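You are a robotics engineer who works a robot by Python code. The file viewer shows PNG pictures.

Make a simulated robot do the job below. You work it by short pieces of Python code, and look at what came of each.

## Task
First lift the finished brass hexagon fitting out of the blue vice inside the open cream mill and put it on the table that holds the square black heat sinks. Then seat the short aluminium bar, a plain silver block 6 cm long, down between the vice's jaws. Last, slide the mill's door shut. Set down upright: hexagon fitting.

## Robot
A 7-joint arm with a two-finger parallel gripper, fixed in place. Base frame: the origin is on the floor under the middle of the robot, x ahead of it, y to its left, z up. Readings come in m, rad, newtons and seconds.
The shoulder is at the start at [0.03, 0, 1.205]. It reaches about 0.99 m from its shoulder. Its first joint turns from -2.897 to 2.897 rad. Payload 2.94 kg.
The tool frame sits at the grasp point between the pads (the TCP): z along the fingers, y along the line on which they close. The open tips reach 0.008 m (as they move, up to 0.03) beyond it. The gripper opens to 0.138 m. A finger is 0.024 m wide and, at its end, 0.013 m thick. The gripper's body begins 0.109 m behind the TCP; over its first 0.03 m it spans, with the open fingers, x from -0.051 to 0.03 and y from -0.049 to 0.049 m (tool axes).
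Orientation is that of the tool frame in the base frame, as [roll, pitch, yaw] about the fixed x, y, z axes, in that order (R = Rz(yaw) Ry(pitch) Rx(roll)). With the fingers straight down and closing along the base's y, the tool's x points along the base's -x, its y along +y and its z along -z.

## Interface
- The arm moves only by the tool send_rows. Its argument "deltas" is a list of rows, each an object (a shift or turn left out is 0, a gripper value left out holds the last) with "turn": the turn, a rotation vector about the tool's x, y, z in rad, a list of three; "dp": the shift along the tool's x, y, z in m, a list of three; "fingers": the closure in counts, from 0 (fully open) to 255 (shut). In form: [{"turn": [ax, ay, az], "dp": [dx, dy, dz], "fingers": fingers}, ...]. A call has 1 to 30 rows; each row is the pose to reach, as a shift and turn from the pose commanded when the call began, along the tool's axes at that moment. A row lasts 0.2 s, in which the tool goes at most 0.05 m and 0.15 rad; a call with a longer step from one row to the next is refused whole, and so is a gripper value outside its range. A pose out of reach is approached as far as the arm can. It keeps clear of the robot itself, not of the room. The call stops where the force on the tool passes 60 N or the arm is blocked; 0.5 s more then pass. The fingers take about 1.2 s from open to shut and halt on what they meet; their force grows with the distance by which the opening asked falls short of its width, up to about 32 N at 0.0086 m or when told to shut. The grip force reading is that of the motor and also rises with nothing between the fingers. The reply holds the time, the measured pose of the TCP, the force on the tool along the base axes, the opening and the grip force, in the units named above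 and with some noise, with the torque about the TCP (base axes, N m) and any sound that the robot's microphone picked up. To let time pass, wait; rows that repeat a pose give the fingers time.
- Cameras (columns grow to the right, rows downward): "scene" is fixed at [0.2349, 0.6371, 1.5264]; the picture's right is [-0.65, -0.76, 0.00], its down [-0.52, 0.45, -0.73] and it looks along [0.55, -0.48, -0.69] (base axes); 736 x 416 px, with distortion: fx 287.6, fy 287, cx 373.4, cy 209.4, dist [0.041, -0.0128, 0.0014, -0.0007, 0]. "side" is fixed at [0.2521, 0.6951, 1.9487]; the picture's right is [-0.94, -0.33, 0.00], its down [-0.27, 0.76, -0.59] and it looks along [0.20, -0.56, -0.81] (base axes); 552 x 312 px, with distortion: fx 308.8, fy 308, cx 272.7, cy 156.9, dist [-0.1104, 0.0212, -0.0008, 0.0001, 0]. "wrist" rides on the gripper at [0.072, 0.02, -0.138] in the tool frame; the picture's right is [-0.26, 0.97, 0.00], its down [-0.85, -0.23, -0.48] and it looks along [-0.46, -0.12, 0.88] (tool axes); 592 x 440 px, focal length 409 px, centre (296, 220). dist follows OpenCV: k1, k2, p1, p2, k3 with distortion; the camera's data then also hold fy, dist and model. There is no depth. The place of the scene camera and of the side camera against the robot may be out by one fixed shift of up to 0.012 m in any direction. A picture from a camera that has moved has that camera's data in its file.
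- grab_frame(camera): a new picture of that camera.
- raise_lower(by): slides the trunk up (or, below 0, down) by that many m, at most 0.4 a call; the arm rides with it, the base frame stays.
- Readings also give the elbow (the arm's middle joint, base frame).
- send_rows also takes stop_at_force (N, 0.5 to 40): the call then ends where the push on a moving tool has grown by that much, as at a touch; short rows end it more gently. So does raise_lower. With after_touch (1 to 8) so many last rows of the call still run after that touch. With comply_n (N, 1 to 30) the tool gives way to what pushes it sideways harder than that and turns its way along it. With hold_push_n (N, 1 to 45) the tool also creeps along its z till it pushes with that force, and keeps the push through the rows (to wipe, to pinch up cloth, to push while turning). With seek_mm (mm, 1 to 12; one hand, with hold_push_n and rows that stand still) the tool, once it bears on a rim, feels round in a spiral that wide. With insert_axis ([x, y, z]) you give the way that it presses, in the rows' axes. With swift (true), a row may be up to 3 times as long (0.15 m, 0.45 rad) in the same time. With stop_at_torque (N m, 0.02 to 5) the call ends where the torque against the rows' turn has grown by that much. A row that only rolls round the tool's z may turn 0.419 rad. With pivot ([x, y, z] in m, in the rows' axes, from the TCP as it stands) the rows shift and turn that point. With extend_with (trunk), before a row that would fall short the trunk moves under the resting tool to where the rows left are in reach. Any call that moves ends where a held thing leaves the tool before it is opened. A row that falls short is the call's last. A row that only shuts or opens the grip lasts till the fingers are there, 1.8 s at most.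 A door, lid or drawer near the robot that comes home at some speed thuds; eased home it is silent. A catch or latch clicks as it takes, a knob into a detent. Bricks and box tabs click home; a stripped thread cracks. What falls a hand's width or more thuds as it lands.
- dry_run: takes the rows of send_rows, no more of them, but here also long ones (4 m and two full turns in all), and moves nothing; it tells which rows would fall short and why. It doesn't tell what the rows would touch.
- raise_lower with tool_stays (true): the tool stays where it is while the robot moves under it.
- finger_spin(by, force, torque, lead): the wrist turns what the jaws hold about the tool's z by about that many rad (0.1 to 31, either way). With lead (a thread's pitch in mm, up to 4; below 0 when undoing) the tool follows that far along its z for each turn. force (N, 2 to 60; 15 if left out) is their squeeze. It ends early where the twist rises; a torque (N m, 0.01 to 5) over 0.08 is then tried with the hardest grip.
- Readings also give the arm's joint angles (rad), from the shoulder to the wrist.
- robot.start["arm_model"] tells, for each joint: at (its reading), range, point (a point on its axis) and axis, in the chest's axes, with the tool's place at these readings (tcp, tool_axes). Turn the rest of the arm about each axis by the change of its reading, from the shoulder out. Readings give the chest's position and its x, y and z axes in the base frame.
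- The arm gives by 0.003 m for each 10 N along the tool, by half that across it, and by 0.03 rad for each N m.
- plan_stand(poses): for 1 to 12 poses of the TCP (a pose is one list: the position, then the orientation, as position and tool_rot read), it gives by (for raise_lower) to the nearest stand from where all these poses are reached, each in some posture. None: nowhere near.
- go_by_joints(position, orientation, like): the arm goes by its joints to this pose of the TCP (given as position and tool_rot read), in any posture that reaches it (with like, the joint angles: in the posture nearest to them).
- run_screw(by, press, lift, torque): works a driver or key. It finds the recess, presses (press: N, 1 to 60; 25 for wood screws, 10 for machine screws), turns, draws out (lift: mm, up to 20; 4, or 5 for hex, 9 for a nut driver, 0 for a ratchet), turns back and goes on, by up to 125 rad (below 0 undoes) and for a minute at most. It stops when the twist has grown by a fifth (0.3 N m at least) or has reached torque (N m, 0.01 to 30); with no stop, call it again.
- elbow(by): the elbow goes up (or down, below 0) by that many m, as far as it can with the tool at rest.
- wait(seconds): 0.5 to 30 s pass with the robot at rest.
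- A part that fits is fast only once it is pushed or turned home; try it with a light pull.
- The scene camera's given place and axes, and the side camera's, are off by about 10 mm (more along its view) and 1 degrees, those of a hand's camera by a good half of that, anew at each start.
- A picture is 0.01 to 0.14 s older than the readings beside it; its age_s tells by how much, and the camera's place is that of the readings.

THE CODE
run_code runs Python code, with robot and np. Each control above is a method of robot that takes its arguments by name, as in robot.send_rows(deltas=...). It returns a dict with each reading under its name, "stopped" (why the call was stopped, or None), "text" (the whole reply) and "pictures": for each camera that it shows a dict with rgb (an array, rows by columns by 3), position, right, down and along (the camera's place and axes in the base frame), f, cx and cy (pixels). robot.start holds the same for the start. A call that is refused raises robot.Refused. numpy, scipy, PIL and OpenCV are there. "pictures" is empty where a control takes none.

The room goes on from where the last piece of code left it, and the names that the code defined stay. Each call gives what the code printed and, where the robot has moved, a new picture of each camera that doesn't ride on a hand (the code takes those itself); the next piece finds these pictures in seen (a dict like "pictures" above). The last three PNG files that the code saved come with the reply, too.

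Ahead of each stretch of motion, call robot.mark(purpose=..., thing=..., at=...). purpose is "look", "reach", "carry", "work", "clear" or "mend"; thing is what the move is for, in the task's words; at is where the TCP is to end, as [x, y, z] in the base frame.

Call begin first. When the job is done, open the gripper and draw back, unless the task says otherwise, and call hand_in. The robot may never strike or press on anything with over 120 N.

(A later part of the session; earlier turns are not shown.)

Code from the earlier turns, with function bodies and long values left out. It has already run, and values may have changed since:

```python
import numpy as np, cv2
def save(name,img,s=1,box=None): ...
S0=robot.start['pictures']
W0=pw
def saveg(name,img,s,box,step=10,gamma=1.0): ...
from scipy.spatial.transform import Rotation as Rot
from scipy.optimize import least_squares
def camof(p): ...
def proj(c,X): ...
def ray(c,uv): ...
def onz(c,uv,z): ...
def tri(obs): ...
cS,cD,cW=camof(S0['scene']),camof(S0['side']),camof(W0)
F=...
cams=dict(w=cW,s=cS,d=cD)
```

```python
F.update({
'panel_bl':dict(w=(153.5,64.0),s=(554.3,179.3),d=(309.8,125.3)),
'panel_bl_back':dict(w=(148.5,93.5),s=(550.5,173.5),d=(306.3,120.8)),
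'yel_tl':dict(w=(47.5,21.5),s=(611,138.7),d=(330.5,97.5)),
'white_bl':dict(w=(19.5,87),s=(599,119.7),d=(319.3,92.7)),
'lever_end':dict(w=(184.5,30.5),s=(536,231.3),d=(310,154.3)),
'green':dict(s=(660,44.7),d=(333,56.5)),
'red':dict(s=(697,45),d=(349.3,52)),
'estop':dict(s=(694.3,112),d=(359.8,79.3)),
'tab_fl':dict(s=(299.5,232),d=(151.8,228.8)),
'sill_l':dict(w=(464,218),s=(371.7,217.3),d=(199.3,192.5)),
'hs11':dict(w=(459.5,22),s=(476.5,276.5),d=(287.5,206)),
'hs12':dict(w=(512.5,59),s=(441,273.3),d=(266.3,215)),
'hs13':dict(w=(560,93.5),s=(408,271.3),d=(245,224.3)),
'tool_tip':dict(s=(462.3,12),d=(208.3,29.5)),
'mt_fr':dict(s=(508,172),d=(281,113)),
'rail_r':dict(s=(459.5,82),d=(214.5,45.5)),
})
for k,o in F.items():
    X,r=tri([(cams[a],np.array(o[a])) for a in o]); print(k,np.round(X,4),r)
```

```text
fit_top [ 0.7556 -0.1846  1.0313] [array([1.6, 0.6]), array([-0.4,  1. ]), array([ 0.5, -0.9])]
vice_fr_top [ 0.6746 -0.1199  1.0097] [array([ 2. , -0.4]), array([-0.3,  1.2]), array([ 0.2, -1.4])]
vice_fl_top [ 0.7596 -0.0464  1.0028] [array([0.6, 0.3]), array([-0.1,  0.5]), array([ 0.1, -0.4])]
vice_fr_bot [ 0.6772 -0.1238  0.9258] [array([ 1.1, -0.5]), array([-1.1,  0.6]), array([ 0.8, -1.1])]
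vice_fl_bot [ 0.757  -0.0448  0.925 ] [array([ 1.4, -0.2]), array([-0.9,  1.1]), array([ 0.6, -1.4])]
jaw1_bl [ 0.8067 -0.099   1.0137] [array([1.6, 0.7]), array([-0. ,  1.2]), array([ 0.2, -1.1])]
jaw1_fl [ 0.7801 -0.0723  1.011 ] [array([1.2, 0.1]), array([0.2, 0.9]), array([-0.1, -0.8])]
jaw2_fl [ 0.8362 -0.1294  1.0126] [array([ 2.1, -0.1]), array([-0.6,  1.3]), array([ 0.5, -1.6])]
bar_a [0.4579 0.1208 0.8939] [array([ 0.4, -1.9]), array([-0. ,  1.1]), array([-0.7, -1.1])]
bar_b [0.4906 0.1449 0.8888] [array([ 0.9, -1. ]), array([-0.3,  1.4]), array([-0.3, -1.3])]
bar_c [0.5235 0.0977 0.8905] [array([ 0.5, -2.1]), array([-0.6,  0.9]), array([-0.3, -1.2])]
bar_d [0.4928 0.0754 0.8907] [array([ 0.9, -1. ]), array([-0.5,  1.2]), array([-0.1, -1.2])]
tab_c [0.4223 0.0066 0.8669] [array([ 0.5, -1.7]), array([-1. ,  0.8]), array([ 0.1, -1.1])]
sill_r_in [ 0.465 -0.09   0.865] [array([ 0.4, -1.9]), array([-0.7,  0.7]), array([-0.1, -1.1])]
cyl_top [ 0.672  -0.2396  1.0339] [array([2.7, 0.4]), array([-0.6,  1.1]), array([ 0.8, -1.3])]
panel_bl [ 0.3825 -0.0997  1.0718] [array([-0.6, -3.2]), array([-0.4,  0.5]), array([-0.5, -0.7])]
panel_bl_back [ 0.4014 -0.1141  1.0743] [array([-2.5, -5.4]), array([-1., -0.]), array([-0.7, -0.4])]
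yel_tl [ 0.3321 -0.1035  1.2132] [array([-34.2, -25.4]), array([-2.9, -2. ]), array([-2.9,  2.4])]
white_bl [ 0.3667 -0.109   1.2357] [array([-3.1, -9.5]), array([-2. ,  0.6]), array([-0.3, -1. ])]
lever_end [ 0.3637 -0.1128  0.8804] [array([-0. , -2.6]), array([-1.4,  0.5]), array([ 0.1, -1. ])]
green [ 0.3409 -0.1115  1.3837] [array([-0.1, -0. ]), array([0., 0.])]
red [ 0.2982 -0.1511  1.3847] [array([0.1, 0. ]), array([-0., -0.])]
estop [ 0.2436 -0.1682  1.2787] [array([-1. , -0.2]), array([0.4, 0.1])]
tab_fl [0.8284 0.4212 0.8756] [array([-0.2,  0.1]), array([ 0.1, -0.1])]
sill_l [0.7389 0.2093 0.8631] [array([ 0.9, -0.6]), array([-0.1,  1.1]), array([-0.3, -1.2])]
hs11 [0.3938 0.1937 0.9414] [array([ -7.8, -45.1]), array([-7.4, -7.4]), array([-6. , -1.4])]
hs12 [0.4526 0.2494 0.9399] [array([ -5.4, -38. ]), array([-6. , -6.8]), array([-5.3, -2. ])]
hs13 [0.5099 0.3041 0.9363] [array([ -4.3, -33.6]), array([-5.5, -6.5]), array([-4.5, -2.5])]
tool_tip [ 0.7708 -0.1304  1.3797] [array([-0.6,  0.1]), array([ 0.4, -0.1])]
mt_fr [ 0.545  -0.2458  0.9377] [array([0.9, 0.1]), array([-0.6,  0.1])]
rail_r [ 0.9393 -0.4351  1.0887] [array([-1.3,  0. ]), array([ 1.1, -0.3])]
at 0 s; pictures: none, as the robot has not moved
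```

```python
F['yel_tl']=dict(w=(47.5,21.5),s=(593.6,166),d=(326.3,112.3))
F['hs11']=dict(s=(476.5,276.5),d=(287.5,206))
F['hs12']=dict(w=(459.5,22),s=(441,273.3),d=(266.3,215))
F['hs13']=dict(w=(512.5,59),s=(408,271.3),d=(245,224.3))
F['hs14']=dict(w=(560,93.5),s=(375.3,269),d=(223.5,233.3))
def pert(c,v):
    d=dict(c); d['C']=c['C']+v[:3]; d['R']=c['R']@Rot.from_rotvec(v[3:6]).as_matrix().T; return d
names=list(F)
X0=np.array([tri([(cams[a],np.array(F[k][a])) for a in F[k]])[0] for k in names])
ix={k:i for i,k in enumerate(names)}
levels=[['vice_fr_top','vice_fl_top'],['vice_fr_bot','vice_fl_bot','mt_fr'],['jaw1_bl','jaw1_fl'],['bar_a','bar_b','bar_c','bar_d'],['tab_c','tab_fl'],['sill_r_in','sill_l'],['hs11','hs12','hs13','hs14'],['green','red']]
def res(x):
    cs=dict(w=pert(cW,x[:6]),s=pert(cS,x[6:12]),d=pert(cD,x[12:18])); X=x[18:].reshape(-1,3)
    r=[x[:3]/0.004,x[3:6]/0.006,x[6:9]/0.01,x[9:12]/0.012,x[12:15]/0.01,x[15:18]/0.012]
    for k in names:
        for a in F[k]: r.append((proj(cs[a],X[ix[k]])[0]-F[k][a])/0.6)
    for L in levels:
        z=np.array([X[ix[k],2] for k in L]); r.append((z-z.mean())/0.001)
    r.append([(np.linalg.norm(X[ix['bar_a']]-X[ix['bar_d']])-0.06)/0.002,(np.linalg.norm(X[ix['bar_b']]-X[ix['bar_c']])-0.06)/0.002])
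    return np.concatenate(r)
sol=least_squares(res,np.r_[np.zeros(18),X0.ravel()],loss='soft_l1')
x=sol.x; print(np.round(x[:18].reshape(3,6),4))
cW2,cS2,cD2=pert(cW,x[:6]),pert(cS,x[6:12]),pert(cD,x[12:18]); cs=dict(w=cW2,s=cS2,d=cD2)
P={k:x[18:].reshape(-1,3)[ix[k]] for k in names}
du=P['tab_fl']-P['tab_c']; print('table ang',np.degrees(np.arctan2(du[1],du[0])))
du=P['vice_fl_top']-P['vice_fr_top']; print('vice ang',np.degrees(np.arctan2(du[1],du[0])))
for k in names: print(k,np.round(P[k],4),[np.round(proj(cs[a],P[k])[0]-F[k][a],1).tolist() for a in F[k]])
```

```text
[[-0.0005 -0.0006  0.0002 -0.0001 -0.0018 -0.0004]
 [-0.0012 -0.0002 -0.0029  0.0062  0.0019  0.0076]
 [ 0.0045  0.0042  0.0018 -0.0021 -0.0007 -0.0011]]
table ang 45.10869606578761
vice ang 44.27870027002929
fit_top [ 0.7706 -0.1965  1.0146] [[0.0, 0.1], [0.1, 0.1], [0.0, 0.0]]
vice_fr_top [ 0.6876 -0.1301  0.9921] [[-0.1, -0.0], [-0.1, 0.6], [-0.2, -0.3]]
vice_fl_top [ 0.7697 -0.05    0.9917] [[0.0, 0.0], [0.3, -0.7], [-0.1, 0.7]]
vice_fr_bot [ 0.6877 -0.1315  0.91  ] [[-0.0, -0.0], [-0.6, -0.2], [0.6, 0.0]]
vice_fl_bot [ 0.7689 -0.0503  0.9101] [[-0.0, -0.0], [-0.5, 0.1], [0.3, -0.3]]
jaw1_bl [ 0.8215 -0.1068  0.9985] [[-0.0, 0.0], [0.2, 0.3], [-0.4, 0.0]]
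jaw1_fl [ 0.7926 -0.0779  0.9983] [[0.0, -0.0], [0.5, -0.4], [-0.5, 0.3]]
jaw2_fl [ 0.8523 -0.139   0.9981] [[0.0, -0.2], [-0.1, -0.0], [-0.1, -0.8]]
bar_a [0.4624 0.121  0.8822] [[-0.2, -0.1], [-0.1, 0.6], [-0.5, 0.5]]
bar_b [0.494  0.1449 0.8813] [[0.3, 0.1], [0.4, 0.1], [0.3, -0.2]]
bar_c [0.529  0.097  0.8815] [[-0.1, -0.2], [-0.3, -0.5], [-0.2, -0.2]]
bar_d [0.4969 0.074  0.8814] [[0.1, 0.3], [0.2, 0.1], [0.4, -0.2]]
tab_c [0.4258 0.0042 0.8561] [[-0.0, 0.1], [-0.2, 0.1], [0.5, -0.0]]
sill_r_in [ 0.47   -0.0948  0.8524] [[0.1, 0.0], [0.1, -0.2], [0.1, -0.0]]
cyl_top [ 0.687  -0.2582  1.0127] [[0.1, 0.2], [0.1, 0.7], [0.5, -0.4]]
panel_bl [ 0.3857 -0.1048  1.0611] [[0.1, 0.2], [0.8, 0.1], [-0.1, 0.6]]
panel_bl_back [ 0.4072 -0.1192  1.0633] [[-0.2, -0.2], [-0.7, -0.8], [-0.9, 0.7]]
yel_tl [ 0.3357 -0.1512  1.1079] [[0.0, 0.1], [0.0, -0.0], [0.4, 0.1]]
white_bl [ 0.3708 -0.1176  1.2258] [[-0.0, -0.1], [-0.5, -0.1], [0.0, -0.1]]
lever_end [ 0.3668 -0.1176  0.8687] [[-0.0, -0.0], [-0.2, -0.1], [0.5, 0.0]]
green [ 0.3479 -0.1298  1.3721] [[0.1, -0.1], [-0.2, 0.0]]
red [ 0.3045 -0.1723  1.3724] [[0.1, 0.2], [-0.3, -0.1]]
estop [ 0.2472 -0.1894  1.2638] [[-0.2, -0.1], [0.5, 0.1]]
tab_fl [0.8425 0.4225 0.856 ] [[0.2, -0.7], [0.0, 1.4]]
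sill_l [0.7472 0.2103 0.8526] [[-0.1, -0.2], [-0.1, -0.2], [-0.3, 0.1]]
hs11 [0.3851 0.1577 0.8742] [[-0.0, 0.2], [-0.0, -0.3]]
hs12 [0.4497 0.2201 0.874 ] [[0.2, 0.2], [0.4, 0.4], [0.1, -0.4]]
hs13 [0.5117 0.2828 0.8742] [[0.0, 0.0], [-0.2, 0.2], [0.1, -0.4]]
tool_tip [ 0.7921 -0.1524  1.3659] [[0.0, 0.0], [-0.0, 0.0]]
mt_fr [ 0.561  -0.2695  0.9099] [[0.7, -0.3], [-1.4, 0.6]]
rail_r [ 0.9742 -0.4777  1.058 ] [[-0.3, -0.0], [0.4, -0.1]]
hs14 [0.5738 0.3438 0.8741] [[-0.0, -0.1], [-0.1, 0.1], [-0.2, -0.3]]
at 0 s; pictures: none, as the robot has not moved
```

```python
AM=robot.start['arm_model']
q0=np.array(AM['at']); QR=np.array(AM['range']); PT=np.array(AM['point']); AX=np.array(AM['axis']); AX/=np.linalg.norm(AX,axis=1)[:,None]
TCP0=np.array(AM['tcp']); RT0=np.array(AM['tool_axes']).T
def rodr(a,t):
    K=np.array([[0,-a[2],a[1]],[a[2],0,-a[0]],[-a[1],a[0],0]]); return np.eye(3)+np.sin(t)*K+(1-np.cos(t))*K@K
def fk(q,chest=(0,0,1.204),full=False):
    R=np.eye(3);t=np.array(chest,float);pts=[];axs=[];Ts=[]
    for i in range(7):
        pts.append(R@PT[i]+t); axs.append(R@AX[i])
        Ri=rodr(AX[i],q[i]-q0[i]); t=t+R@(PT[i]-Ri@PT[i]); R=R@Ri; Ts.append((R,t))
    p=R@TCP0+t; Rt=R@RT0
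    return (p,Rt,np.array(pts),np.array(axs),Ts) if full else (p,Rt)
print(fk(np.zeros(7),full=True)[:4])
def MC(p):
    p=np.asarray(p); return np.stack([(p[...,0]+p[...,1])/2**.5,(p[...,0]-p[...,1])/2**.5,p[...,2]],-1)
def BC(m): return MC(m)
def toolR(az,tilt,flip=False):
    az,t=np.radians(az),np.radians(tilt)
    h=np.array([np.cos(az),np.sin(az),0]); z=h*np.sin(t)+np.array([0,0,-np.cos(t)])
    y=np.array([-np.sin(az),np.cos(az),0])*(-1 if flip else 1)
    return np.array([np.cross(y,z),y,z]).T
def rpy(R): return Rot.from_matrix(R).as_euler('xyz').tolist()
def Rof(r): return Rot.from_euler('xyz',r).as_matrix()
for k in names: print(k,np.round(MC(P[k]),3))
p,R=np.array(robot.start['position']),Rof(robot.start['tool_rot'])
def row(p,R,p2,R2,f=None):
    d=dict(dp=(R.T@(p2-p)).tolist(),turn=Rot.from_matrix(R.T@R2).as_rotvec().tolist())
    if f is not None: d['fingers']=int(round(f))
    return d
r=robot.dry_run(deltas=[row(p,R,BC([0.44,0.45,1.15]),toolR(-45,45)),row(p,R,BC([0.406,0.67,1.02]),toolR(-45,45))])
print(r)
```

```text
(array([ 2.99816174e-02, -4.73648345e-05,  2.18594190e+00]), array([[ 9.99999984e-01,  1.75290253e-04,  4.04723624e-05],
       [-1.75289041e-04,  9.99999984e-01, -2.99294190e-05],
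       [-4.04776081e-05,  2.99223242e-05,  9.99999999e-01]]), array([[ 3.00000000e-02,  0.00000000e+00,  1.06400000e+00],
       [ 3.00000000e-02,  0.00000000e+00,  1.20400000e+00],
       [ 2.99675522e-02, -3.75001185e-06,  1.31202458e+00],
       [ 6.42074873e-02,  2.91868035e-05,  1.56397157e+00],
       [ 2.99800748e-02,  1.54172315e-05,  1.67596895e+00],
       [ 2.99706089e-02, -3.92240325e-05,  1.91394190e+00],
       [ 2.99734420e-02, -4.13190918e-05,  1.98394190e+00]]), array([[ 0.00000000e+00,  0.00000000e+00, -1.00000000e+00],
       [-2.23561268e-06,  1.00000000e+00,  0.00000000e+00],
       [ 4.53097948e-05,  4.04181689e-05,  9.99999998e-01],
       [ 5.30717078e-05,  9.99999997e-01,  6.08623029e-05],
       [ 1.35941449e-05, -1.44735365e-05,  1.00000000e+00],
       [ 1.75956027e-04,  9.99999984e-01,  2.99222972e-05],
       [ 4.04723624e-05, -2.99294190e-05,  9.99999999e-01]]))
fit_top [0.406 0.684 1.015]
vice_fr_top [0.394 0.578 0.992]
vice_fl_top [0.509 0.58  0.992]
vice_fr_bot [0.393 0.579 0.91 ]
vice_fl_bot [0.508 0.579 0.91 ]
jaw1_bl [0.505 0.656 0.998]
jaw1_fl [0.505 0.616 0.998]
jaw2_fl [0.504 0.701 0.998]
bar_a [0.412 0.241 0.882]
bar_b [0.452 0.247 0.881]
bar_c [0.443 0.306 0.881]
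bar_d [0.404 0.299 0.881]
tab_c [0.304 0.298 0.856]
sill_r_in [0.265 0.399 0.852]
cyl_top [0.303 0.668 1.013]
panel_bl [0.199 0.347 1.061]
panel_bl_back [0.204 0.372 1.063]
yel_tl [0.13  0.344 1.108]
white_bl [0.179 0.345 1.226]
lever_end [0.176 0.343 0.869]
green [0.154 0.338 1.372]
red [0.093 0.337 1.372]
estop [0.041 0.309 1.264]
tab_fl [0.894 0.297 0.856]
sill_l [0.677 0.38  0.853]
hs11 [0.384 0.161 0.874]
hs12 [0.474 0.162 0.874]
hs13 [0.562 0.162 0.874]
tool_tip [0.452 0.668 1.366]
mt_fr [0.206 0.587 0.91 ]
rail_r [0.351 1.027 1.058]
hs14 [0.649 0.163 0.874]
{'stopped': None, 'text': 'every row is in reach', 'every row is in reach': '', 'pictures': {}}
at 0 s; pictures: scene, side
```

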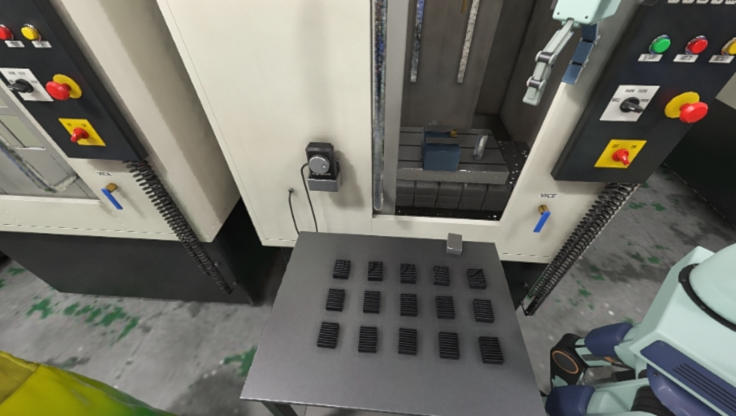

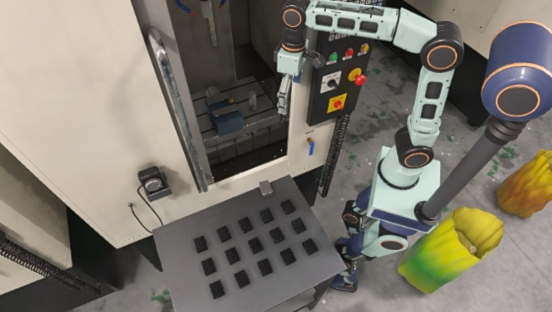

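```python
saveg('w.png',W0['rgb'],5,(390,160,592,360),gamma=0.8)
saveg('a.png',S0['scene']['rgb'],5,(290,0,440,230),gamma=0.8)
saveg('b.png',S0['side']['rgb'],5,(120,0,250,210),gamma=0.8)
def onN(c,uv,N):
    d=ray(c,uv); n=np.array([1,-1,0])/2**.5; return c['C']+d*(N-c['C']@n)/(d@n)
for uv in [(417,205),(411,212)]: print([np.round(MC(onz(cW2,uv,z)),3) for z in (0.84,0.853)])
print(MC(tri([(cS2,np.array((377.8,207))),(cD2,np.array((204,190)))])[0]))
```

```text
[array([0.603, 0.402, 0.84 ]), array([0.596, 0.399, 0.853])]
[array([0.602, 0.418, 0.84 ]), array([0.595, 0.414, 0.853])]
[0.65474258 0.3155754  0.95915329]
at 0 s; pictures: w.png, a.png, b.png
```

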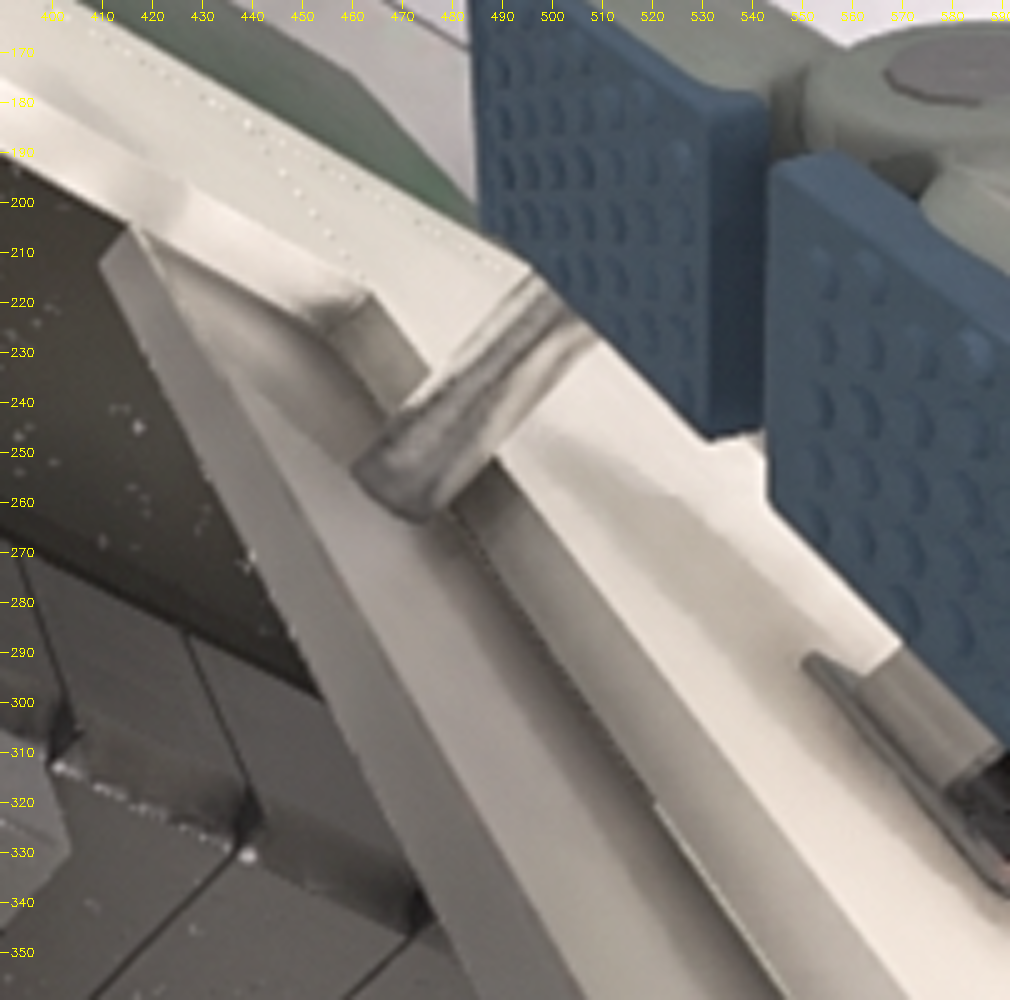

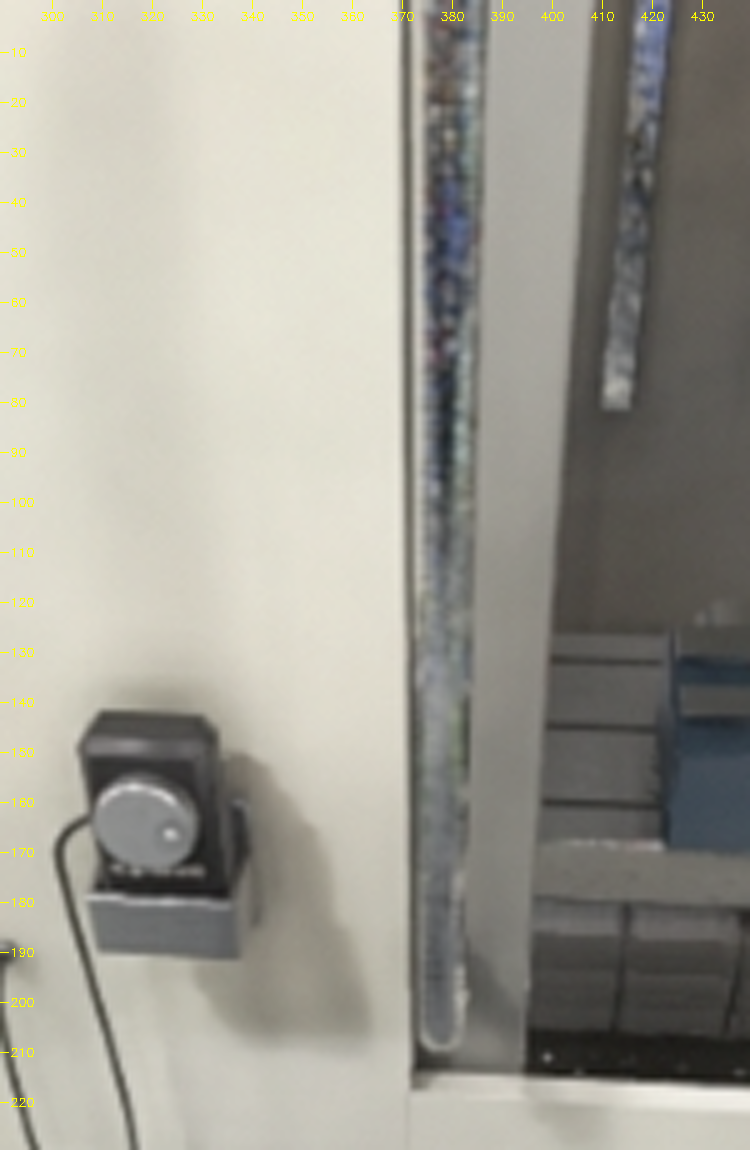

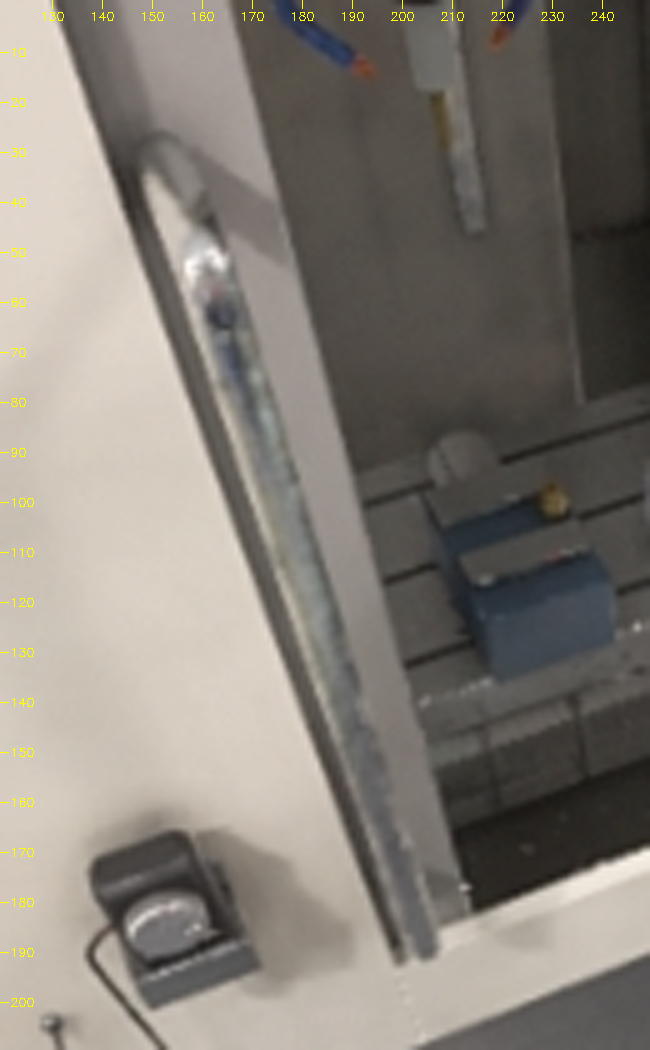

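```python
BOX={'jamb':([-0.3,0.378,0],[0.265,0.402,2.2]),'panel':([-0.05,0.325,1.06],[0.203,0.38,1.9]),'estop':([0.01,0.30,1.23],[0.07,0.35,1.30]),
'lever':([0.16,0.335,0.86],[0.19,0.38,0.97]),'sill':([0,0.378,0],[1.2,0.402,0.853]),'door':([0.598,0.40,0],[1.2,0.42,2.2]),'ljamb':([0.677,0.378,0],[1.5,0.40,2.2]),
'handle':([0.635,0.305,0.95],[0.665,0.40,1.58]),'table':([0.304,-0.15,0.80],[0.894,0.298,0.856]),'sinks':([0.355,-0.06,0.85],[0.77,0.195,0.875]),
'vice':([0.393,0.579,0.9],[0.509,0.76,0.998]),'cyl':([0.288,0.653,0.9],[0.318,0.683,1.015]),'spindle':([0.44,0.655,1.365],[0.465,0.68,1.5]),'head':([0.33,0.55,1.41],[0.58,1.0,2.0]),'mtable':([0.2,0.585,0.86],[0.7,0.85,0.91])}
def bdist(pm,b):
    lo,hi=np.array(b[0]),np.array(b[1]); d=np.maximum(np.maximum(lo-pm,pm-hi),0); out=np.linalg.norm(d,axis=-1)
    ins=np.minimum(pm-lo,hi-pm).min(-1); return np.where(out>0,out,-ins)
def spheres(q,chest=(0,0,1.204)):
    p,R,pts,axs,_=fk(q,chest,True); S=[]
    def seg(a,b,r,n,name):
        for t in np.linspace(0,1,n): S.append((a+(b-a)*t,r,name))
    seg(pts[1],pts[3],0.06,6,'upper'); S.append((pts[3],0.075,'elbow')); seg(pts[3],pts[4],0.06,4,'fore0'); seg(pts[4],pts[5],0.048,10,'fore')
    S.append((pts[5],0.058,'wrist')); seg(pts[5],p-R[:,2]*0.14,0.052,5,'hand'); S.append((p+R@np.array([0.072,0.02,-0.145]),0.03,'cam'))
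    return S
def clear(q,chest=(0,0,1.204),skip=()):
    S=spheres(q,chest); c=MC(np.array([s[0] for s in S])); r=np.array([s[1] for s in S]); best=(9,)
    for k,b in BOX.items():
        if k in skip: continue
        d=bdist(c,b)-r; i=d.argmin()
        if d[i]<best[0]: best=(round(float(d[i]),3),S[i][2],k)
    return best
def jac(q,chest):
    p,R,pts,axs,_=fk(q,chest,True); return p,R,np.vstack([np.cross(axs,p-pts).T,axs.T])
def ik(p2,R2,q,chest=(0,0,1.204),fix=None,it=60):
    q=np.array(q,float)
    for _ in range(it):
        p,R,J=jac(q,chest); e=np.r_[p2-p,Rot.from_matrix(R2@R.T).as_rotvec()]
        if np.linalg.norm(e)<1e-5: break
        if fix is not None: J=J.copy(); J[:,fix]=0
        dq=J.T@np.linalg.solve(J@J.T+1e-5*np.eye(6),e); m=np.abs(dq).max(); q+=dq*min(1,0.3/m)
    return q,np.linalg.norm(e)
def swivel(q,chest=(0,0,1.204)):
    _,_,pts,_,_=fk(q,chest,True); a=pts[5]-pts[1]; a/=np.linalg.norm(a); e=pts[3]-pts[1]; l=np.cross([0,0,1],a); l/=np.linalg.norm(l); up=np.cross(a,l)
    return np.degrees(np.arctan2(e@l,e@up))
def iks(p2,R2,sw,q,chest=(0,0,1.204)):
    def f(q):
        p,R=fk(q,chest); return np.r_[p2-p,0.3*Rot.from_matrix(R2@R.T).as_rotvec(),0.003*(swivel(q,chest)-sw)]
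    s=least_squares(f,np.clip(q,QR[:,0]+1e-3,QR[:,1]-1e-3),bounds=(QR[:,0],QR[:,1])); return s.x,np.linalg.norm(s.fun)
np.set_printoptions(precision=3,suppress=True,linewidth=170)
print('start',clear(q0),swivel(q0))
for nm,pm,az in [('fit',[0.406,0.68,1.02],-45),('fit',[0.406,0.68,1.02],-60),('vice',[0.46,0.67,1.025],-45),('bar',[0.42,0.272,0.89],36.5)]:
  for tilt in (25,35,45,55):
    for sw in (0,25,50,75):
        q,e=iks(BC(pm),toolR(az,tilt),sw,q0); print(nm,az,tilt,sw,q,round(e,4),clear(q))
```

```text
start (0.034, 'wrist', 'jamb') 1.4527045142200616
fit -45 25 0 [ 0.17   1.034  0.     0.899 -0.325  0.871  0.784] 0.0 (-0.048, 'fore0', 'jamb')
fit -45 25 25 [-0.037  1.08  -0.497  0.899  0.231  0.862  0.533] 0.0 (-0.007, 'fore0', 'jamb')
fit -45 25 50 [-0.19   1.204 -0.956  0.899  0.756  0.953  0.32 ] 0.0 (0.029, 'fore0', 'jamb')
fit -45 25 75 [-0.266  1.375 -1.373  0.899  1.212  1.112  0.197] 0.0 (0.05, 'fore0', 'jamb')
fit -45 35 0 [ 0.132  0.947  0.     1.142 -0.623  0.641  1.082] 0.0 (-0.036, 'fore0', 'jamb')
fit -45 35 25 [-0.138  1.007 -0.522  1.142  0.076  0.576  0.68 ] 0.0 (0.018, 'fore0', 'jamb')
fit -45 35 50 [-0.328  1.166 -0.982  1.142  0.748  0.672  0.306] 0.0 (0.062, 'fore', 'jamb')
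fit -45 35 75 [-0.42   1.38  -1.38   1.142  1.248  0.873  0.121] 0.0 (0.078, 'cam', 'vice')
fit -45 45 0 [ 0.096  0.912  0.     1.31  -1.096  0.531  1.561] 0.0 (-0.018, 'fore0', 'jamb')
fit -45 45 25 [-0.215  0.981 -0.533  1.31  -0.312  0.352  1.08 ] 0.0 (0.042, 'fore0', 'jamb')
fit -45 45 50 [-0.43   1.162 -0.987  1.31   0.707  0.409  0.359] 0.0 (0.06, 'cam', 'vice')
fit -45 45 75 [-0.534  1.403 -1.368  1.31   1.304  0.637  0.071] 0.0 (0.06, 'cam', 'vice')
fit -45 55 0 [ 0.062  0.918  0.     1.424 -1.602  0.573  2.077] 0.0 (-0.004, 'fore0', 'jamb')
fit -45 55 25 [-0.269  0.992 -0.528  1.424 -1.152  0.29   1.945] 0.0 (0.045, 'cam', 'vice')
fit -45 55 50 [-0.5    1.184 -0.972  1.424  0.427  0.164  0.673] 0.0 (0.045, 'cam', 'vice')
fit -45 55 75 [-0.617  1.44  -1.338  1.424  1.381  0.402  0.027] 0.0 (0.045, 'cam', 'vice')
fit -60 25 0 [ 0.138  1.132  0.001  0.707 -0.393  1.059  1.062] 0.0 (-0.035, 'fore0', 'jamb')
fit -60 25 25 [-0.02   1.167 -0.475  0.707  0.103  1.037  0.888] 0.0 (-0.001, 'fore0', 'jamb')
fit -60 25 50 [-0.14   1.262 -0.928  0.707  0.592  1.089  0.725] 0.0 (0.027, 'fore0', 'jamb')
fit -60 25 75 [-0.204  1.397 -1.354  0.707  1.049  1.2    0.611] 0.0 (0.044, 'fore0', 'jamb')
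fit -60 35 0 [ 0.089  1.048  0.     0.943 -0.653  0.883  1.314] 0.0 (-0.016, 'elbow', 'panel')
fit -60 35 25 [-0.126  1.096 -0.494  0.943 -0.1    0.809  1.066] 0.0 (0.03, 'fore0', 'jamb')
fit -60 35 50 [-0.285  1.224 -0.949  0.943  0.47   0.846  0.8  ] 0.0 (0.067, 'fore0', 'jamb')
fit -60 35 75 [-0.366  1.402 -1.361  0.942  0.975  0.979  0.611] 0.0 (0.074, 'cam', 'vice')
fit -60 45 0 [ 0.042  1.02   0.     1.092 -0.968  0.811  1.625] 0.0 (-0.0, 'elbow', 'panel')
fit -60 45 25 [-0.206  1.076 -0.501  1.091 -0.4    0.665  1.362] 0.0 (0.055, 'cam', 'vice')
fit -60 45 50 [-0.388  1.224 -0.952  1.091  0.27   0.65   0.988] 0.0 (0.055, 'cam', 'vice')
fit -60 45 75 [-0.481  1.427 -1.351  1.091  0.867  0.774  0.694] 0.0 (0.055, 'cam', 'vice')
fit -60 55 0 [ 0.001  1.032  0.     1.185 -1.282  0.832  1.936] 0.0 (0.012, 'elbow', 'panel')
fit -60 55 25 [-0.264  1.091 -0.496  1.185 -0.777  0.621  1.746] 0.0 (0.037, 'cam', 'vice')
fit -60 55 50 [-0.46   1.249 -0.938  1.185 -0.062  0.519  1.328] 0.0 (0.037, 'cam', 'vice')
fit -60 55 75 [-0.564  1.465 -1.326  1.185  0.679  0.595  0.883] 0.0 (0.037, 'cam', 'vice')
vice -45 25 0 [ 0.098  1.151  0.001  0.654 -0.322  1.015  0.815] 0.0 (-0.022, 'elbow', 'panel')
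vice -45 25 25 [-0.048  1.183 -0.471  0.654  0.18   1.005  0.648] 0.0 (0.012, 'fore0', 'jamb')
vice -45 25 50 [-0.159  1.271 -0.923  0.654  0.67   1.063  0.499] 0.0 (0.039, 'fore0', 'jamb')
vice -45 25 75 [-0.219  1.396 -1.352  0.654  1.126  1.173  0.401] 0.0 (0.054, 'fore0', 'jamb')
vice -45 35 0 [ 0.058  1.031  0.     0.961 -0.588  0.759  1.081] 0.0 (-0.005, 'elbow', 'panel')
vice -45 35 25 [-0.162  1.08  -0.498  0.961  0.018  0.701  0.788] 0.0 (0.043, 'fore0', 'jamb')
vice -45 35 50 [-0.324  1.212 -0.955  0.96   0.62   0.765  0.5  ] 0.0 (0.082, 'fore0', 'jamb')
vice -45 35 75 [-0.406  1.393 -1.366  0.96   1.124  0.921  0.325] 0.0 (0.086, 'cam', 'vice')
vice -45 45 0 [ 0.02   0.984  0.     1.148 -0.983  0.63   1.478] 0.0 (0.009, 'elbow', 'panel')
vice -45 45 25 [-0.245  1.043 -0.511  1.148 -0.308  0.484  1.116] 0.0 (0.067, 'fore0', 'jamb')
vice -45 45 50 [-0.436  1.2   -0.964  1.148  0.503  0.508  0.613] 0.0 (0.07, 'cam', 'vice')
vice -45 45 75 [-0.532  1.414 -1.359  1.148  1.114  0.683  0.318] 0.0 (0.07, 'cam', 'vice')
vice -45 55 0 [-0.015  0.983  0.     1.271 -1.428  0.636  1.927] 0.0 (0.019, 'elbow', 'panel')
vice -45 55 25 [-0.305  1.047 -0.509  1.271 -0.891  0.395  1.716] 0.0 (0.056, 'cam', 'vice')
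vice -45 55 50 [-0.513  1.218 -0.954  1.271  0.154  0.295  0.981] 0.0 (0.056, 'cam', 'vice')
vice -45 55 75 [-0.621  1.449 -1.335  1.271  1.063  0.451  0.386] 0.0 (0.056, 'cam', 'vice')
bar 36.5 25 0 [-0.098  0.662  0.     2.227  2.095  0.253 -2.605] 0.0 (0.062, 'fore0', 'panel')
bar 36.5 25 25 [-0.657  0.786 -0.628  2.227  1.916  0.618 -2.211] 0.0 (0.067, 'wrist', 'panel')
bar 36.5 25 50 [-0.982  1.073 -1.03   2.227  1.962  0.989 -2.014] 0.0 (0.067, 'wrist', 'panel')
bar 36.5 25 75 [-1.144  1.428 -1.287  2.227  2.074  1.347 -1.829] 0.0 (0.067, 'wrist', 'panel')
bar 36.5 35 0 [-0.035  0.704  0.     2.32  -0.715 -0.518  0.135] 0.0 (0.041, 'wrist', 'panel')
bar 36.5 35 25 [-0.585  0.822 -0.59   2.32   2.232  0.817 -2.557] 0.0 (0.041, 'wrist', 'panel')
bar 36.5 35 50 [-0.926  1.104 -0.975  2.32   2.229  1.139 -2.259] 0.0 (0.041, 'wrist', 'panel')
bar 36.5 35 75 [-1.113  1.456 -1.217  2.32   2.32   1.449 -1.989] 0.0 (0.041, 'wrist', 'panel')
bar 36.5 45 0 [ 0.032  0.79   0.     2.378 -0.653 -0.806 -0.023] 0.0 (0.023, 'fore0', 'panel')
bar 36.5 45 25 [-0.487  0.897 -0.526  2.378 -0.734 -1.071  0.367] 0.0 (0.028, 'wrist', 'panel')
bar 36.5 45 50 [-0.841  1.16  -0.888  2.378 -0.7   -1.343  0.696] 0.0 (0.028, 'wrist', 'panel')
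bar 36.5 45 75 [-1.061  1.498 -1.119  2.378  2.56   1.589 -2.117] 0.0 (0.028, 'wrist', 'panel')
bar 36.5 55 0 [ 0.099  0.914  0.     2.395 -0.67  -1.087 -0.126] 0.0 (-0.007, 'elbow', 'panel')
bar 36.5 55 25 [-0.379  1.005 -0.452  2.395 -0.644 -1.341  0.22 ] 0.0 (0.029, 'wrist', 'panel')
bar 36.5 55 50 [-0.742  1.241 -0.784  2.395 -0.534 -1.571  0.562] 0.0 (0.029, 'wrist', 'panel')
bar 36.5 55 75 [-0.996  1.555 -1.002  2.395 -0.351 -1.749  0.934] 0.0 (0.029, 'wrist', 'panel')
at 0 s; pictures: none, as the robot has not moved
```

```python
def fingers_clear(q,w=0.138,chest=(0,0,1.204),skip=()):
    p,R=fk(q,chest); pts=[p+R@np.array([0,s*(w/2+0.012),z]) for s in(-1,1) for z in (0.005,-0.04,-0.08)]
    c=MC(np.array(pts)); return min((round(float((bdist(c,b)-0.018).min()),3),k) for k,b in BOX.items() if k not in skip)
qn=np.array(robot.start['joint angles'])
for pm,sw in [([0.43,0.50,1.16],60),([0.44,0.46,1.17],60)]:
    qa,e=iks(BC(pm),toolR(-45,30),sw,q0); print(qa,e)
    for t in np.linspace(0,1,11):
        q=qn+(qa-qn)*t; p,R,pts,_,_=fk(q,full=True); print(round(t,1),MC(p),'wr',MC(pts[5]),'el',MC(pts[3]),clear(q),fingers_clear(q))
    # min-norm differential IK inward
    q=qa.copy(); pa=BC(pm); pb=BC([0.406,0.675,1.025])
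    for t in np.linspace(0,1,6):
        q,_=ik(pa+(pb-pa)*t,toolR(-45,30),q); print('   ',q,round(swivel(q)),clear(q))
```

```text
[-0.871  0.969 -1.422  1.497  0.819  0.984  0.278] 8.20846187446153e-10
0.0 [0.322 0.305 1.303] wr [0.322 0.305 1.575] el [0.07  0.059 1.56 ] (0.035, 'wrist', 'jamb') (-0.002, 'jamb')
0.1 [0.339 0.321 1.27 ] wr [0.335 0.332 1.542] el [0.098 0.073 1.554] (0.026, 'wrist', 'jamb') (-0.007, 'jamb')
0.2 [0.354 0.337 1.238] wr [0.347 0.354 1.51 ] el [0.126 0.084 1.544] (0.028, 'wrist', 'jamb') (0.002, 'jamb')
0.3 [0.366 0.355 1.208] wr [0.358 0.371 1.48 ] el [0.155 0.09  1.533] (0.032, 'fore', 'jamb') (0.01, 'jamb')
0.4 [0.376 0.374 1.182] wr [0.368 0.384 1.453] el [0.183 0.092 1.52 ] (0.038, 'fore', 'jamb') (0.017, 'jamb')
0.5 [0.384 0.394 1.159] wr [0.376 0.391 1.431] el [0.211 0.09  1.504] (0.046, 'fore', 'jamb') (0.025, 'jamb')
0.6 [0.39  0.416 1.143] wr [0.385 0.395 1.414] el [0.237 0.084 1.487] (0.057, 'fore', 'jamb') (0.034, 'jamb')
0.7 [0.397 0.439 1.134] wr [0.394 0.394 1.402] el [0.262 0.075 1.468] (0.069, 'fore', 'jamb') (0.044, 'jamb')
0.8 [0.404 0.462 1.133] wr [0.404 0.389 1.395] el [0.285 0.063 1.448] (0.081, 'wrist', 'jamb') (0.056, 'jamb')
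0.9 [0.415 0.483 1.142] wr [0.416 0.379 1.393] el [0.305 0.047 1.427] (0.093, 'wrist', 'jamb') (0.069, 'jamb')
1.0 [0.43 0.5  1.16] wr [0.43  0.364 1.396] el [0.323 0.029 1.404] (0.108, 'wrist', 'jamb') (0.078, 'door')
    [-0.871  0.969 -1.422  1.497  0.819  0.984  0.278] 60 (0.108, 'wrist', 'jamb')
    [-0.763  1.008 -1.354  1.449  0.86   0.944  0.243] 60 (0.099, 'wrist', 'head')
    [-0.655  1.055 -1.293  1.383  0.898  0.913  0.216] 59 (0.077, 'wrist', 'head')
    [-0.548  1.111 -1.24   1.299  0.932  0.893  0.2  ] 60 (0.067, 'wrist', 'head')
    [-0.441  1.176 -1.196  1.192  0.959  0.883  0.198] 60 (0.073, 'wrist', 'head')
    [-0.331  1.25  -1.165  1.057  0.978  0.884  0.215] 61 (0.064, 'fore0', 'jamb')
[-0.989  0.946 -1.465  1.552  0.777  0.996  0.336] 4.892267555311101e-10
0.0 [0.322 0.305 1.303] wr [0.322 0.305 1.575] el [0.07  0.059 1.56 ] (0.035, 'wrist', 'jamb') (-0.002, 'jamb')
0.1 [0.339 0.318 1.269] wr [0.337 0.329 1.541] el [0.097 0.072 1.554] (0.029, 'wrist', 'jamb') (-0.006, 'jamb')
0.2 [0.354 0.331 1.237] wr [0.351 0.348 1.508] el [0.126 0.081 1.545] (0.033, 'wrist', 'jamb') (0.003, 'jamb')
0.3 [0.367 0.344 1.206] wr [0.363 0.362 1.478] el [0.154 0.084 1.534] (0.042, 'fore', 'jamb') (0.012, 'jamb')
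0.4 [0.377 0.359 1.18 ] wr [0.375 0.37  1.452] el [0.183 0.084 1.521] (0.049, 'fore', 'jamb') (0.019, 'jamb')
0.5 [0.385 0.376 1.158] wr [0.385 0.374 1.43 ] el [0.211 0.079 1.507] (0.059, 'fore', 'jamb') (0.025, 'jamb')
0.6 [0.393 0.394 1.143] wr [0.395 0.374 1.414] el [0.237 0.069 1.49 ] (0.072, 'fore', 'jamb') (0.032, 'jamb')
0.7 [0.401 0.412 1.135] wr [0.404 0.369 1.404] el [0.261 0.056 1.473] (0.082, 'wrist', 'jamb') (0.04, 'jamb')
0.8 [0.41  0.431 1.137] wr [0.415 0.36  1.399] el [0.282 0.038 1.454] (0.093, 'wrist', 'jamb') (0.05, 'jamb')
0.9 [0.423 0.447 1.148] wr [0.427 0.345 1.4  ] el [0.301 0.018 1.433] (0.107, 'wrist', 'jamb') (0.062, 'jamb')
1.0 [0.44 0.46 1.17] wr [0.44  0.324 1.406] el [ 0.316 -0.005  1.412] (0.106, 'hand', 'door') (0.059, 'door')
    [-0.989  0.946 -1.465  1.552  0.777  0.996  0.336] 60 (0.106, 'hand', 'door')
    [-0.857  0.981 -1.382  1.506  0.823  0.944  0.285] 59 (0.11, 'wrist', 'door')
    [-0.724  1.027 -1.306  1.437  0.868  0.906  0.244] 59 (0.095, 'wrist', 'head')
    [-0.593  1.086 -1.24   1.342  0.907  0.881  0.215] 59 (0.075, 'wrist', 'head')
    [-0.461  1.158 -1.187  1.219  0.939  0.871  0.205] 59 (0.074, 'wrist', 'head')
    [-0.327  1.243 -1.15   1.057  0.961  0.877  0.221] 60 (0.063, 'fore0', 'jamb')
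at 0 s; pictures: none, as the robot has not moved
```

```python
from scipy.spatial.transform import Slerp
from scipy.interpolate import CubicSpline, PchipInterpolator
ST=dict(p=TCP0+np.array([0,0,1.204]),R=RT0.copy(),f=0,last=robot.start)
def report(r):
    ST['last']=r; q=np.array(r['joint angles']); ch=r['chest position']; pm=np.array(r['position']); Rm=Rof(r['tool_rot'])
    print('t',r['t'],'stop',r['stopped'],'| M',np.round(MC(pm),4).tolist(),'err mm',np.round(MC(pm-ST['p'])*1e3,1),'rot',np.round(Rot.from_matrix(ST['R'].T@Rm).as_rotvec(),3))
    print('  F(M)',np.round(MC(np.array(r['contact_force'])),1),'T',r['wrist_torque'],'w',r['grip_width'],'gf',r['gripper_force'],'q',q,'sw',round(swivel(q,ch)),'chest',ch,clear(q,ch))
    ex=[l for l in r['text'].split('\n') if l.split(':')[0] not in ('t','position','tool_rot','contact_force','wrist_torque','grip_width','gripper_force','joint angles','elbow','trunk travel left (down, up)','chest position','chest axes')]
    if ex: print('  ',ex)
def path(wps,v=0.18,w=0.55,nmin=2):
    """smooth poses through waypoints [(p,R)], starting at the commanded pose"""
    ps=np.array([ST['p']]+[a for a,_ in wps]); Rs=Rot.from_matrix([ST['R']]+[b for _,b in wps])
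    rv=(Rs*Rs[0].inv()).as_rotvec()
    seg=np.maximum(np.linalg.norm(np.diff(ps,axis=0),axis=1)/v,(Rs[1:]*Rs[:-1].inv()).magnitude()/w)+1e-6
    s=np.r_[0,np.cumsum(seg)]
    fp=PchipInterpolator(s,MC(ps)); fr=PchipInterpolator(s,rv)
    n=max(nmin,int(np.ceil(s[-1]/0.2))+1)
    while True:
        vv=np.minimum(1,np.minimum(np.arange(1,n+1),np.arange(n,0,-1))/2.0); tt=np.cumsum(vv)/vv.sum()*s[-1]
        out=[(BC(fp(t)),(Rot.from_rotvec(fr(t))*Rs[0]).as_matrix(),t) for t in tt]
        pp=np.array([ps[0]]+[o[0] for o in out]); RR=Rot.from_matrix([ST['R']]+[o[1] for o in out])
        if np.linalg.norm(np.diff(pp,axis=0),axis=1).max()<0.048 and (RR[1:]*RR[:-1].inv()).magnitude().max()<0.145: return out,s
        n+=1
def sim(out,skip=(),w=0.06,verbose=True):
    r=ST['last']; q=np.array(r['joint angles']); ch=r['chest position']
    for o in out:
        q,e=ik(o[0],o[1],q,ch)
        if verbose: print(MC(o[0]),q,round(swivel(q,ch)),round(e,4),clear(q,ch,skip),fingers_clear(q,w,ch,skip))
    return q
def send(out,fing=None,**kw):
    rows=[]
    for i,o in enumerate(out):
        f=None if fing is None else (fing[i] if hasattr(fing,'__len__') else fing)
        rows.append(row(ST['p'],ST['R'],o[0],o[1],f))
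    r=robot.send_rows(deltas=rows,**kw)
    if r['stopped'] is None: ST['p'],ST['R']=out[-1][0].copy(),out[-1][1].copy()
    else: ST['p'],ST['R']=np.array(r['position']),Rof(r['tool_rot'])
    report(r); return r
WS=[(W0,robot.start)]
def snap(name='w.png',s=2,gamma=0.8):
    g=robot.grab_frame(camera='wrist'); p=g['pictures']['wrist']; WS.append((p,ST['last'])); saveg(name,p['rgb'],s,(0,0,592,440),step=20,gamma=gamma); print('wrist pic',len(WS)-1); return p
out,_=path([(BC([0.42,0.325,1.25]),toolR(-22,10))])
q1=sim(out,w=0.138)
qa,e=iks(BC([0.43,0.50,1.16]),toolR(-45,30),62,q0)
for t in np.linspace(0,1,9):
    q=q1+(qa-q1)*t; p,R,pts,_,_=fk(q,full=True); print(round(t,1),MC(p),'wr',MC(pts[5]),clear(q),fingers_clear(q,0.06))
robot.mark(purpose='reach',thing='brass hexagon fitting',at=BC([0.406,0.675,1.025]).tolist())
r=send(out,150)
```

```text
[0.333 0.307 1.297] [-0.266  0.092 -0.239  1.553  0.017  1.478  0.075] 2 0.0 (0.042, 'wrist', 'jamb') (0.0, 'jamb')
[0.358 0.312 1.283] [-0.291  0.122 -0.228  1.556  0.007  1.404  0.208] 2 0.0 (0.059, 'wrist', 'jamb') (0.015, 'jamb')
[0.383 0.317 1.27 ] [-0.319  0.158 -0.221  1.554 -0.01   1.333  0.343] 2 0.0 (0.078, 'wrist', 'jamb') (0.034, 'jamb')
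[0.408 0.322 1.257] [-0.349  0.198 -0.218  1.546 -0.032  1.268  0.482] 3 0.0 (0.098, 'wrist', 'jamb') (0.054, 'jamb')
[0.42  0.325 1.25 ] [-0.366  0.221 -0.218  1.539 -0.044  1.238  0.552] 3 0.0 (0.106, 'fore', 'panel') (0.064, 'jamb')
0.0 [0.42  0.325 1.25 ] wr [0.402 0.282 1.518] (0.106, 'fore', 'panel') (0.103, 'jamb')
0.1 [0.422 0.342 1.21 ] wr [0.409 0.314 1.48 ] (0.097, 'fore', 'jamb') (0.099, 'jamb')
0.2 [0.421 0.361 1.175] wr [0.413 0.34  1.446] (0.089, 'fore', 'jamb') (0.096, 'jamb')
0.4 [0.419 0.382 1.147] wr [0.415 0.36  1.418] (0.085, 'fore', 'jamb') (0.093, 'jamb')
0.5 [0.416 0.406 1.127] wr [0.415 0.374 1.397] (0.086, 'fore', 'jamb') (0.091, 'jamb')
0.6 [0.413 0.431 1.117] wr [0.415 0.382 1.385] (0.089, 'fore', 'jamb') (0.09, 'jamb')
0.8 [0.413 0.457 1.119] wr [0.417 0.383 1.381] (0.094, 'wrist', 'jamb') (0.095, 'jamb')
0.9 [0.418 0.481 1.133] wr [0.421 0.378 1.385] (0.098, 'wrist', 'jamb') (0.104, 'jamb')
1.0 [0.43 0.5  1.16] wr [0.43  0.364 1.396] (0.108, 'wrist', 'jamb') (0.114, 'door')
t 1.5 stop None | M [0.4192, 0.3245, 1.2516] err mm [-0.8 -0.5  1.6] rot [-0.001  0.003 -0.004]
  F(M) [ 0.8  0.2 -0.8] T [0.02, -0.04, 0.01] w 0.0564 gf 0.0 q [-0.361  0.222 -0.213  1.534 -0.044  1.243  0.548] sw 3 chest [-0.0003, -0.0001, 1.204] (0.105, 'fore', 'panel')
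   ["joints allow a turn about the tool's z of: [3.316, -3.665]"]
at 2 s; pictures: scene, side
```

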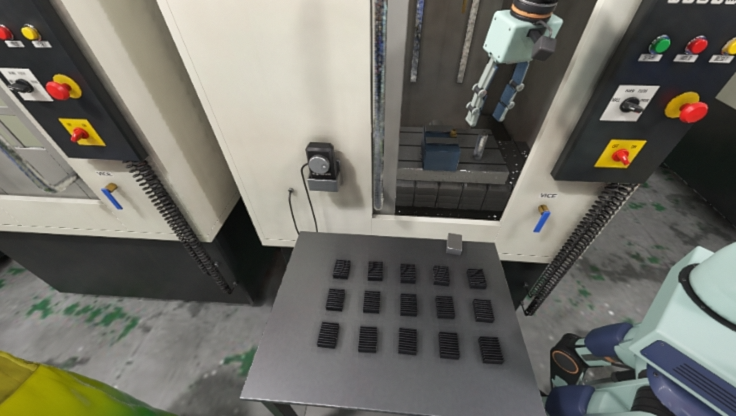

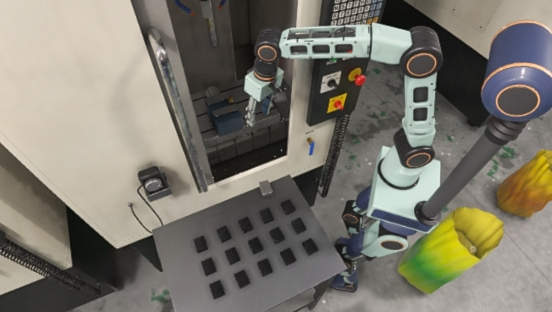

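```python
snap('w1.png')
pa,Ra=BC([0.42,0.53,1.125]),toolR(-45,30)
qa,e=iks(pa,Ra,62,q0); q1=np.array(ST['last']['joint angles'])
cl=[]
for t in np.linspace(0,1,9):
    q=q1+(qa-q1)*t; p,R,pts,_,_=fk(q,full=True); print(round(t,1),MC(p),'wr',MC(pts[5]),clear(q),fingers_clear(q,0.06)); cl+= [clear(q)[0],fingers_clear(q,0.06)[0]]
if min(cl)>0.055:
    r=robot.go_by_joints(position=pa.tolist(),orientation=rpy(Ra),like=qa.tolist()); ST['p'],ST['R']=pa,Ra; report(r)
    snap('w2.png')
```

```text
wrist pic 1
0.0 [0.42  0.325 1.251] wr [0.402 0.282 1.519] (0.105, 'fore', 'panel') (0.104, 'jamb')
0.1 [0.424 0.344 1.207] wr [0.41  0.317 1.478] (0.095, 'fore', 'jamb') (0.1, 'jamb')
0.2 [0.424 0.365 1.169] wr [0.413 0.346 1.44 ] (0.085, 'fore', 'jamb') (0.098, 'jamb')
0.4 [0.422 0.388 1.137] wr [0.414 0.369 1.408] (0.08, 'fore', 'jamb') (0.095, 'jamb')
0.5 [0.418 0.415 1.112] wr [0.412 0.386 1.383] (0.079, 'fore', 'jamb') (0.092, 'jamb')
0.6 [0.414 0.444 1.098] wr [0.41  0.397 1.365] (0.081, 'fore', 'jamb') (0.092, 'jamb')
0.8 [0.411 0.475 1.094] wr [0.41  0.403 1.356] (0.085, 'fore', 'jamb') (0.098, 'jamb')
0.9 [0.412 0.504 1.103] wr [0.413 0.402 1.355] (0.09, 'wrist', 'jamb') (0.106, 'vice')
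1.0 [0.42  0.53  1.125] wr [0.42  0.394 1.361] (0.097, 'wrist', 'jamb') (0.113, 'vice')
t 4.0 stop None | M [0.4197, 0.5306, 1.1243] err mm [-0.3  0.6 -0.7] rot [0.001 0.002 0.   ]
  F(M) [-1.  -0.3 -0.7] T [0.04, -0.04, 0.01] w 0.0564 gf 0.1 q [-0.775  0.997 -1.335  1.491  0.855  0.908  0.234] sw 58 chest [0.0008, -0.0012, 1.2055] (0.097, 'wrist', 'jamb')
wrist pic 2
at 4 s; pictures: scene, side, w1.png, w2.png
```

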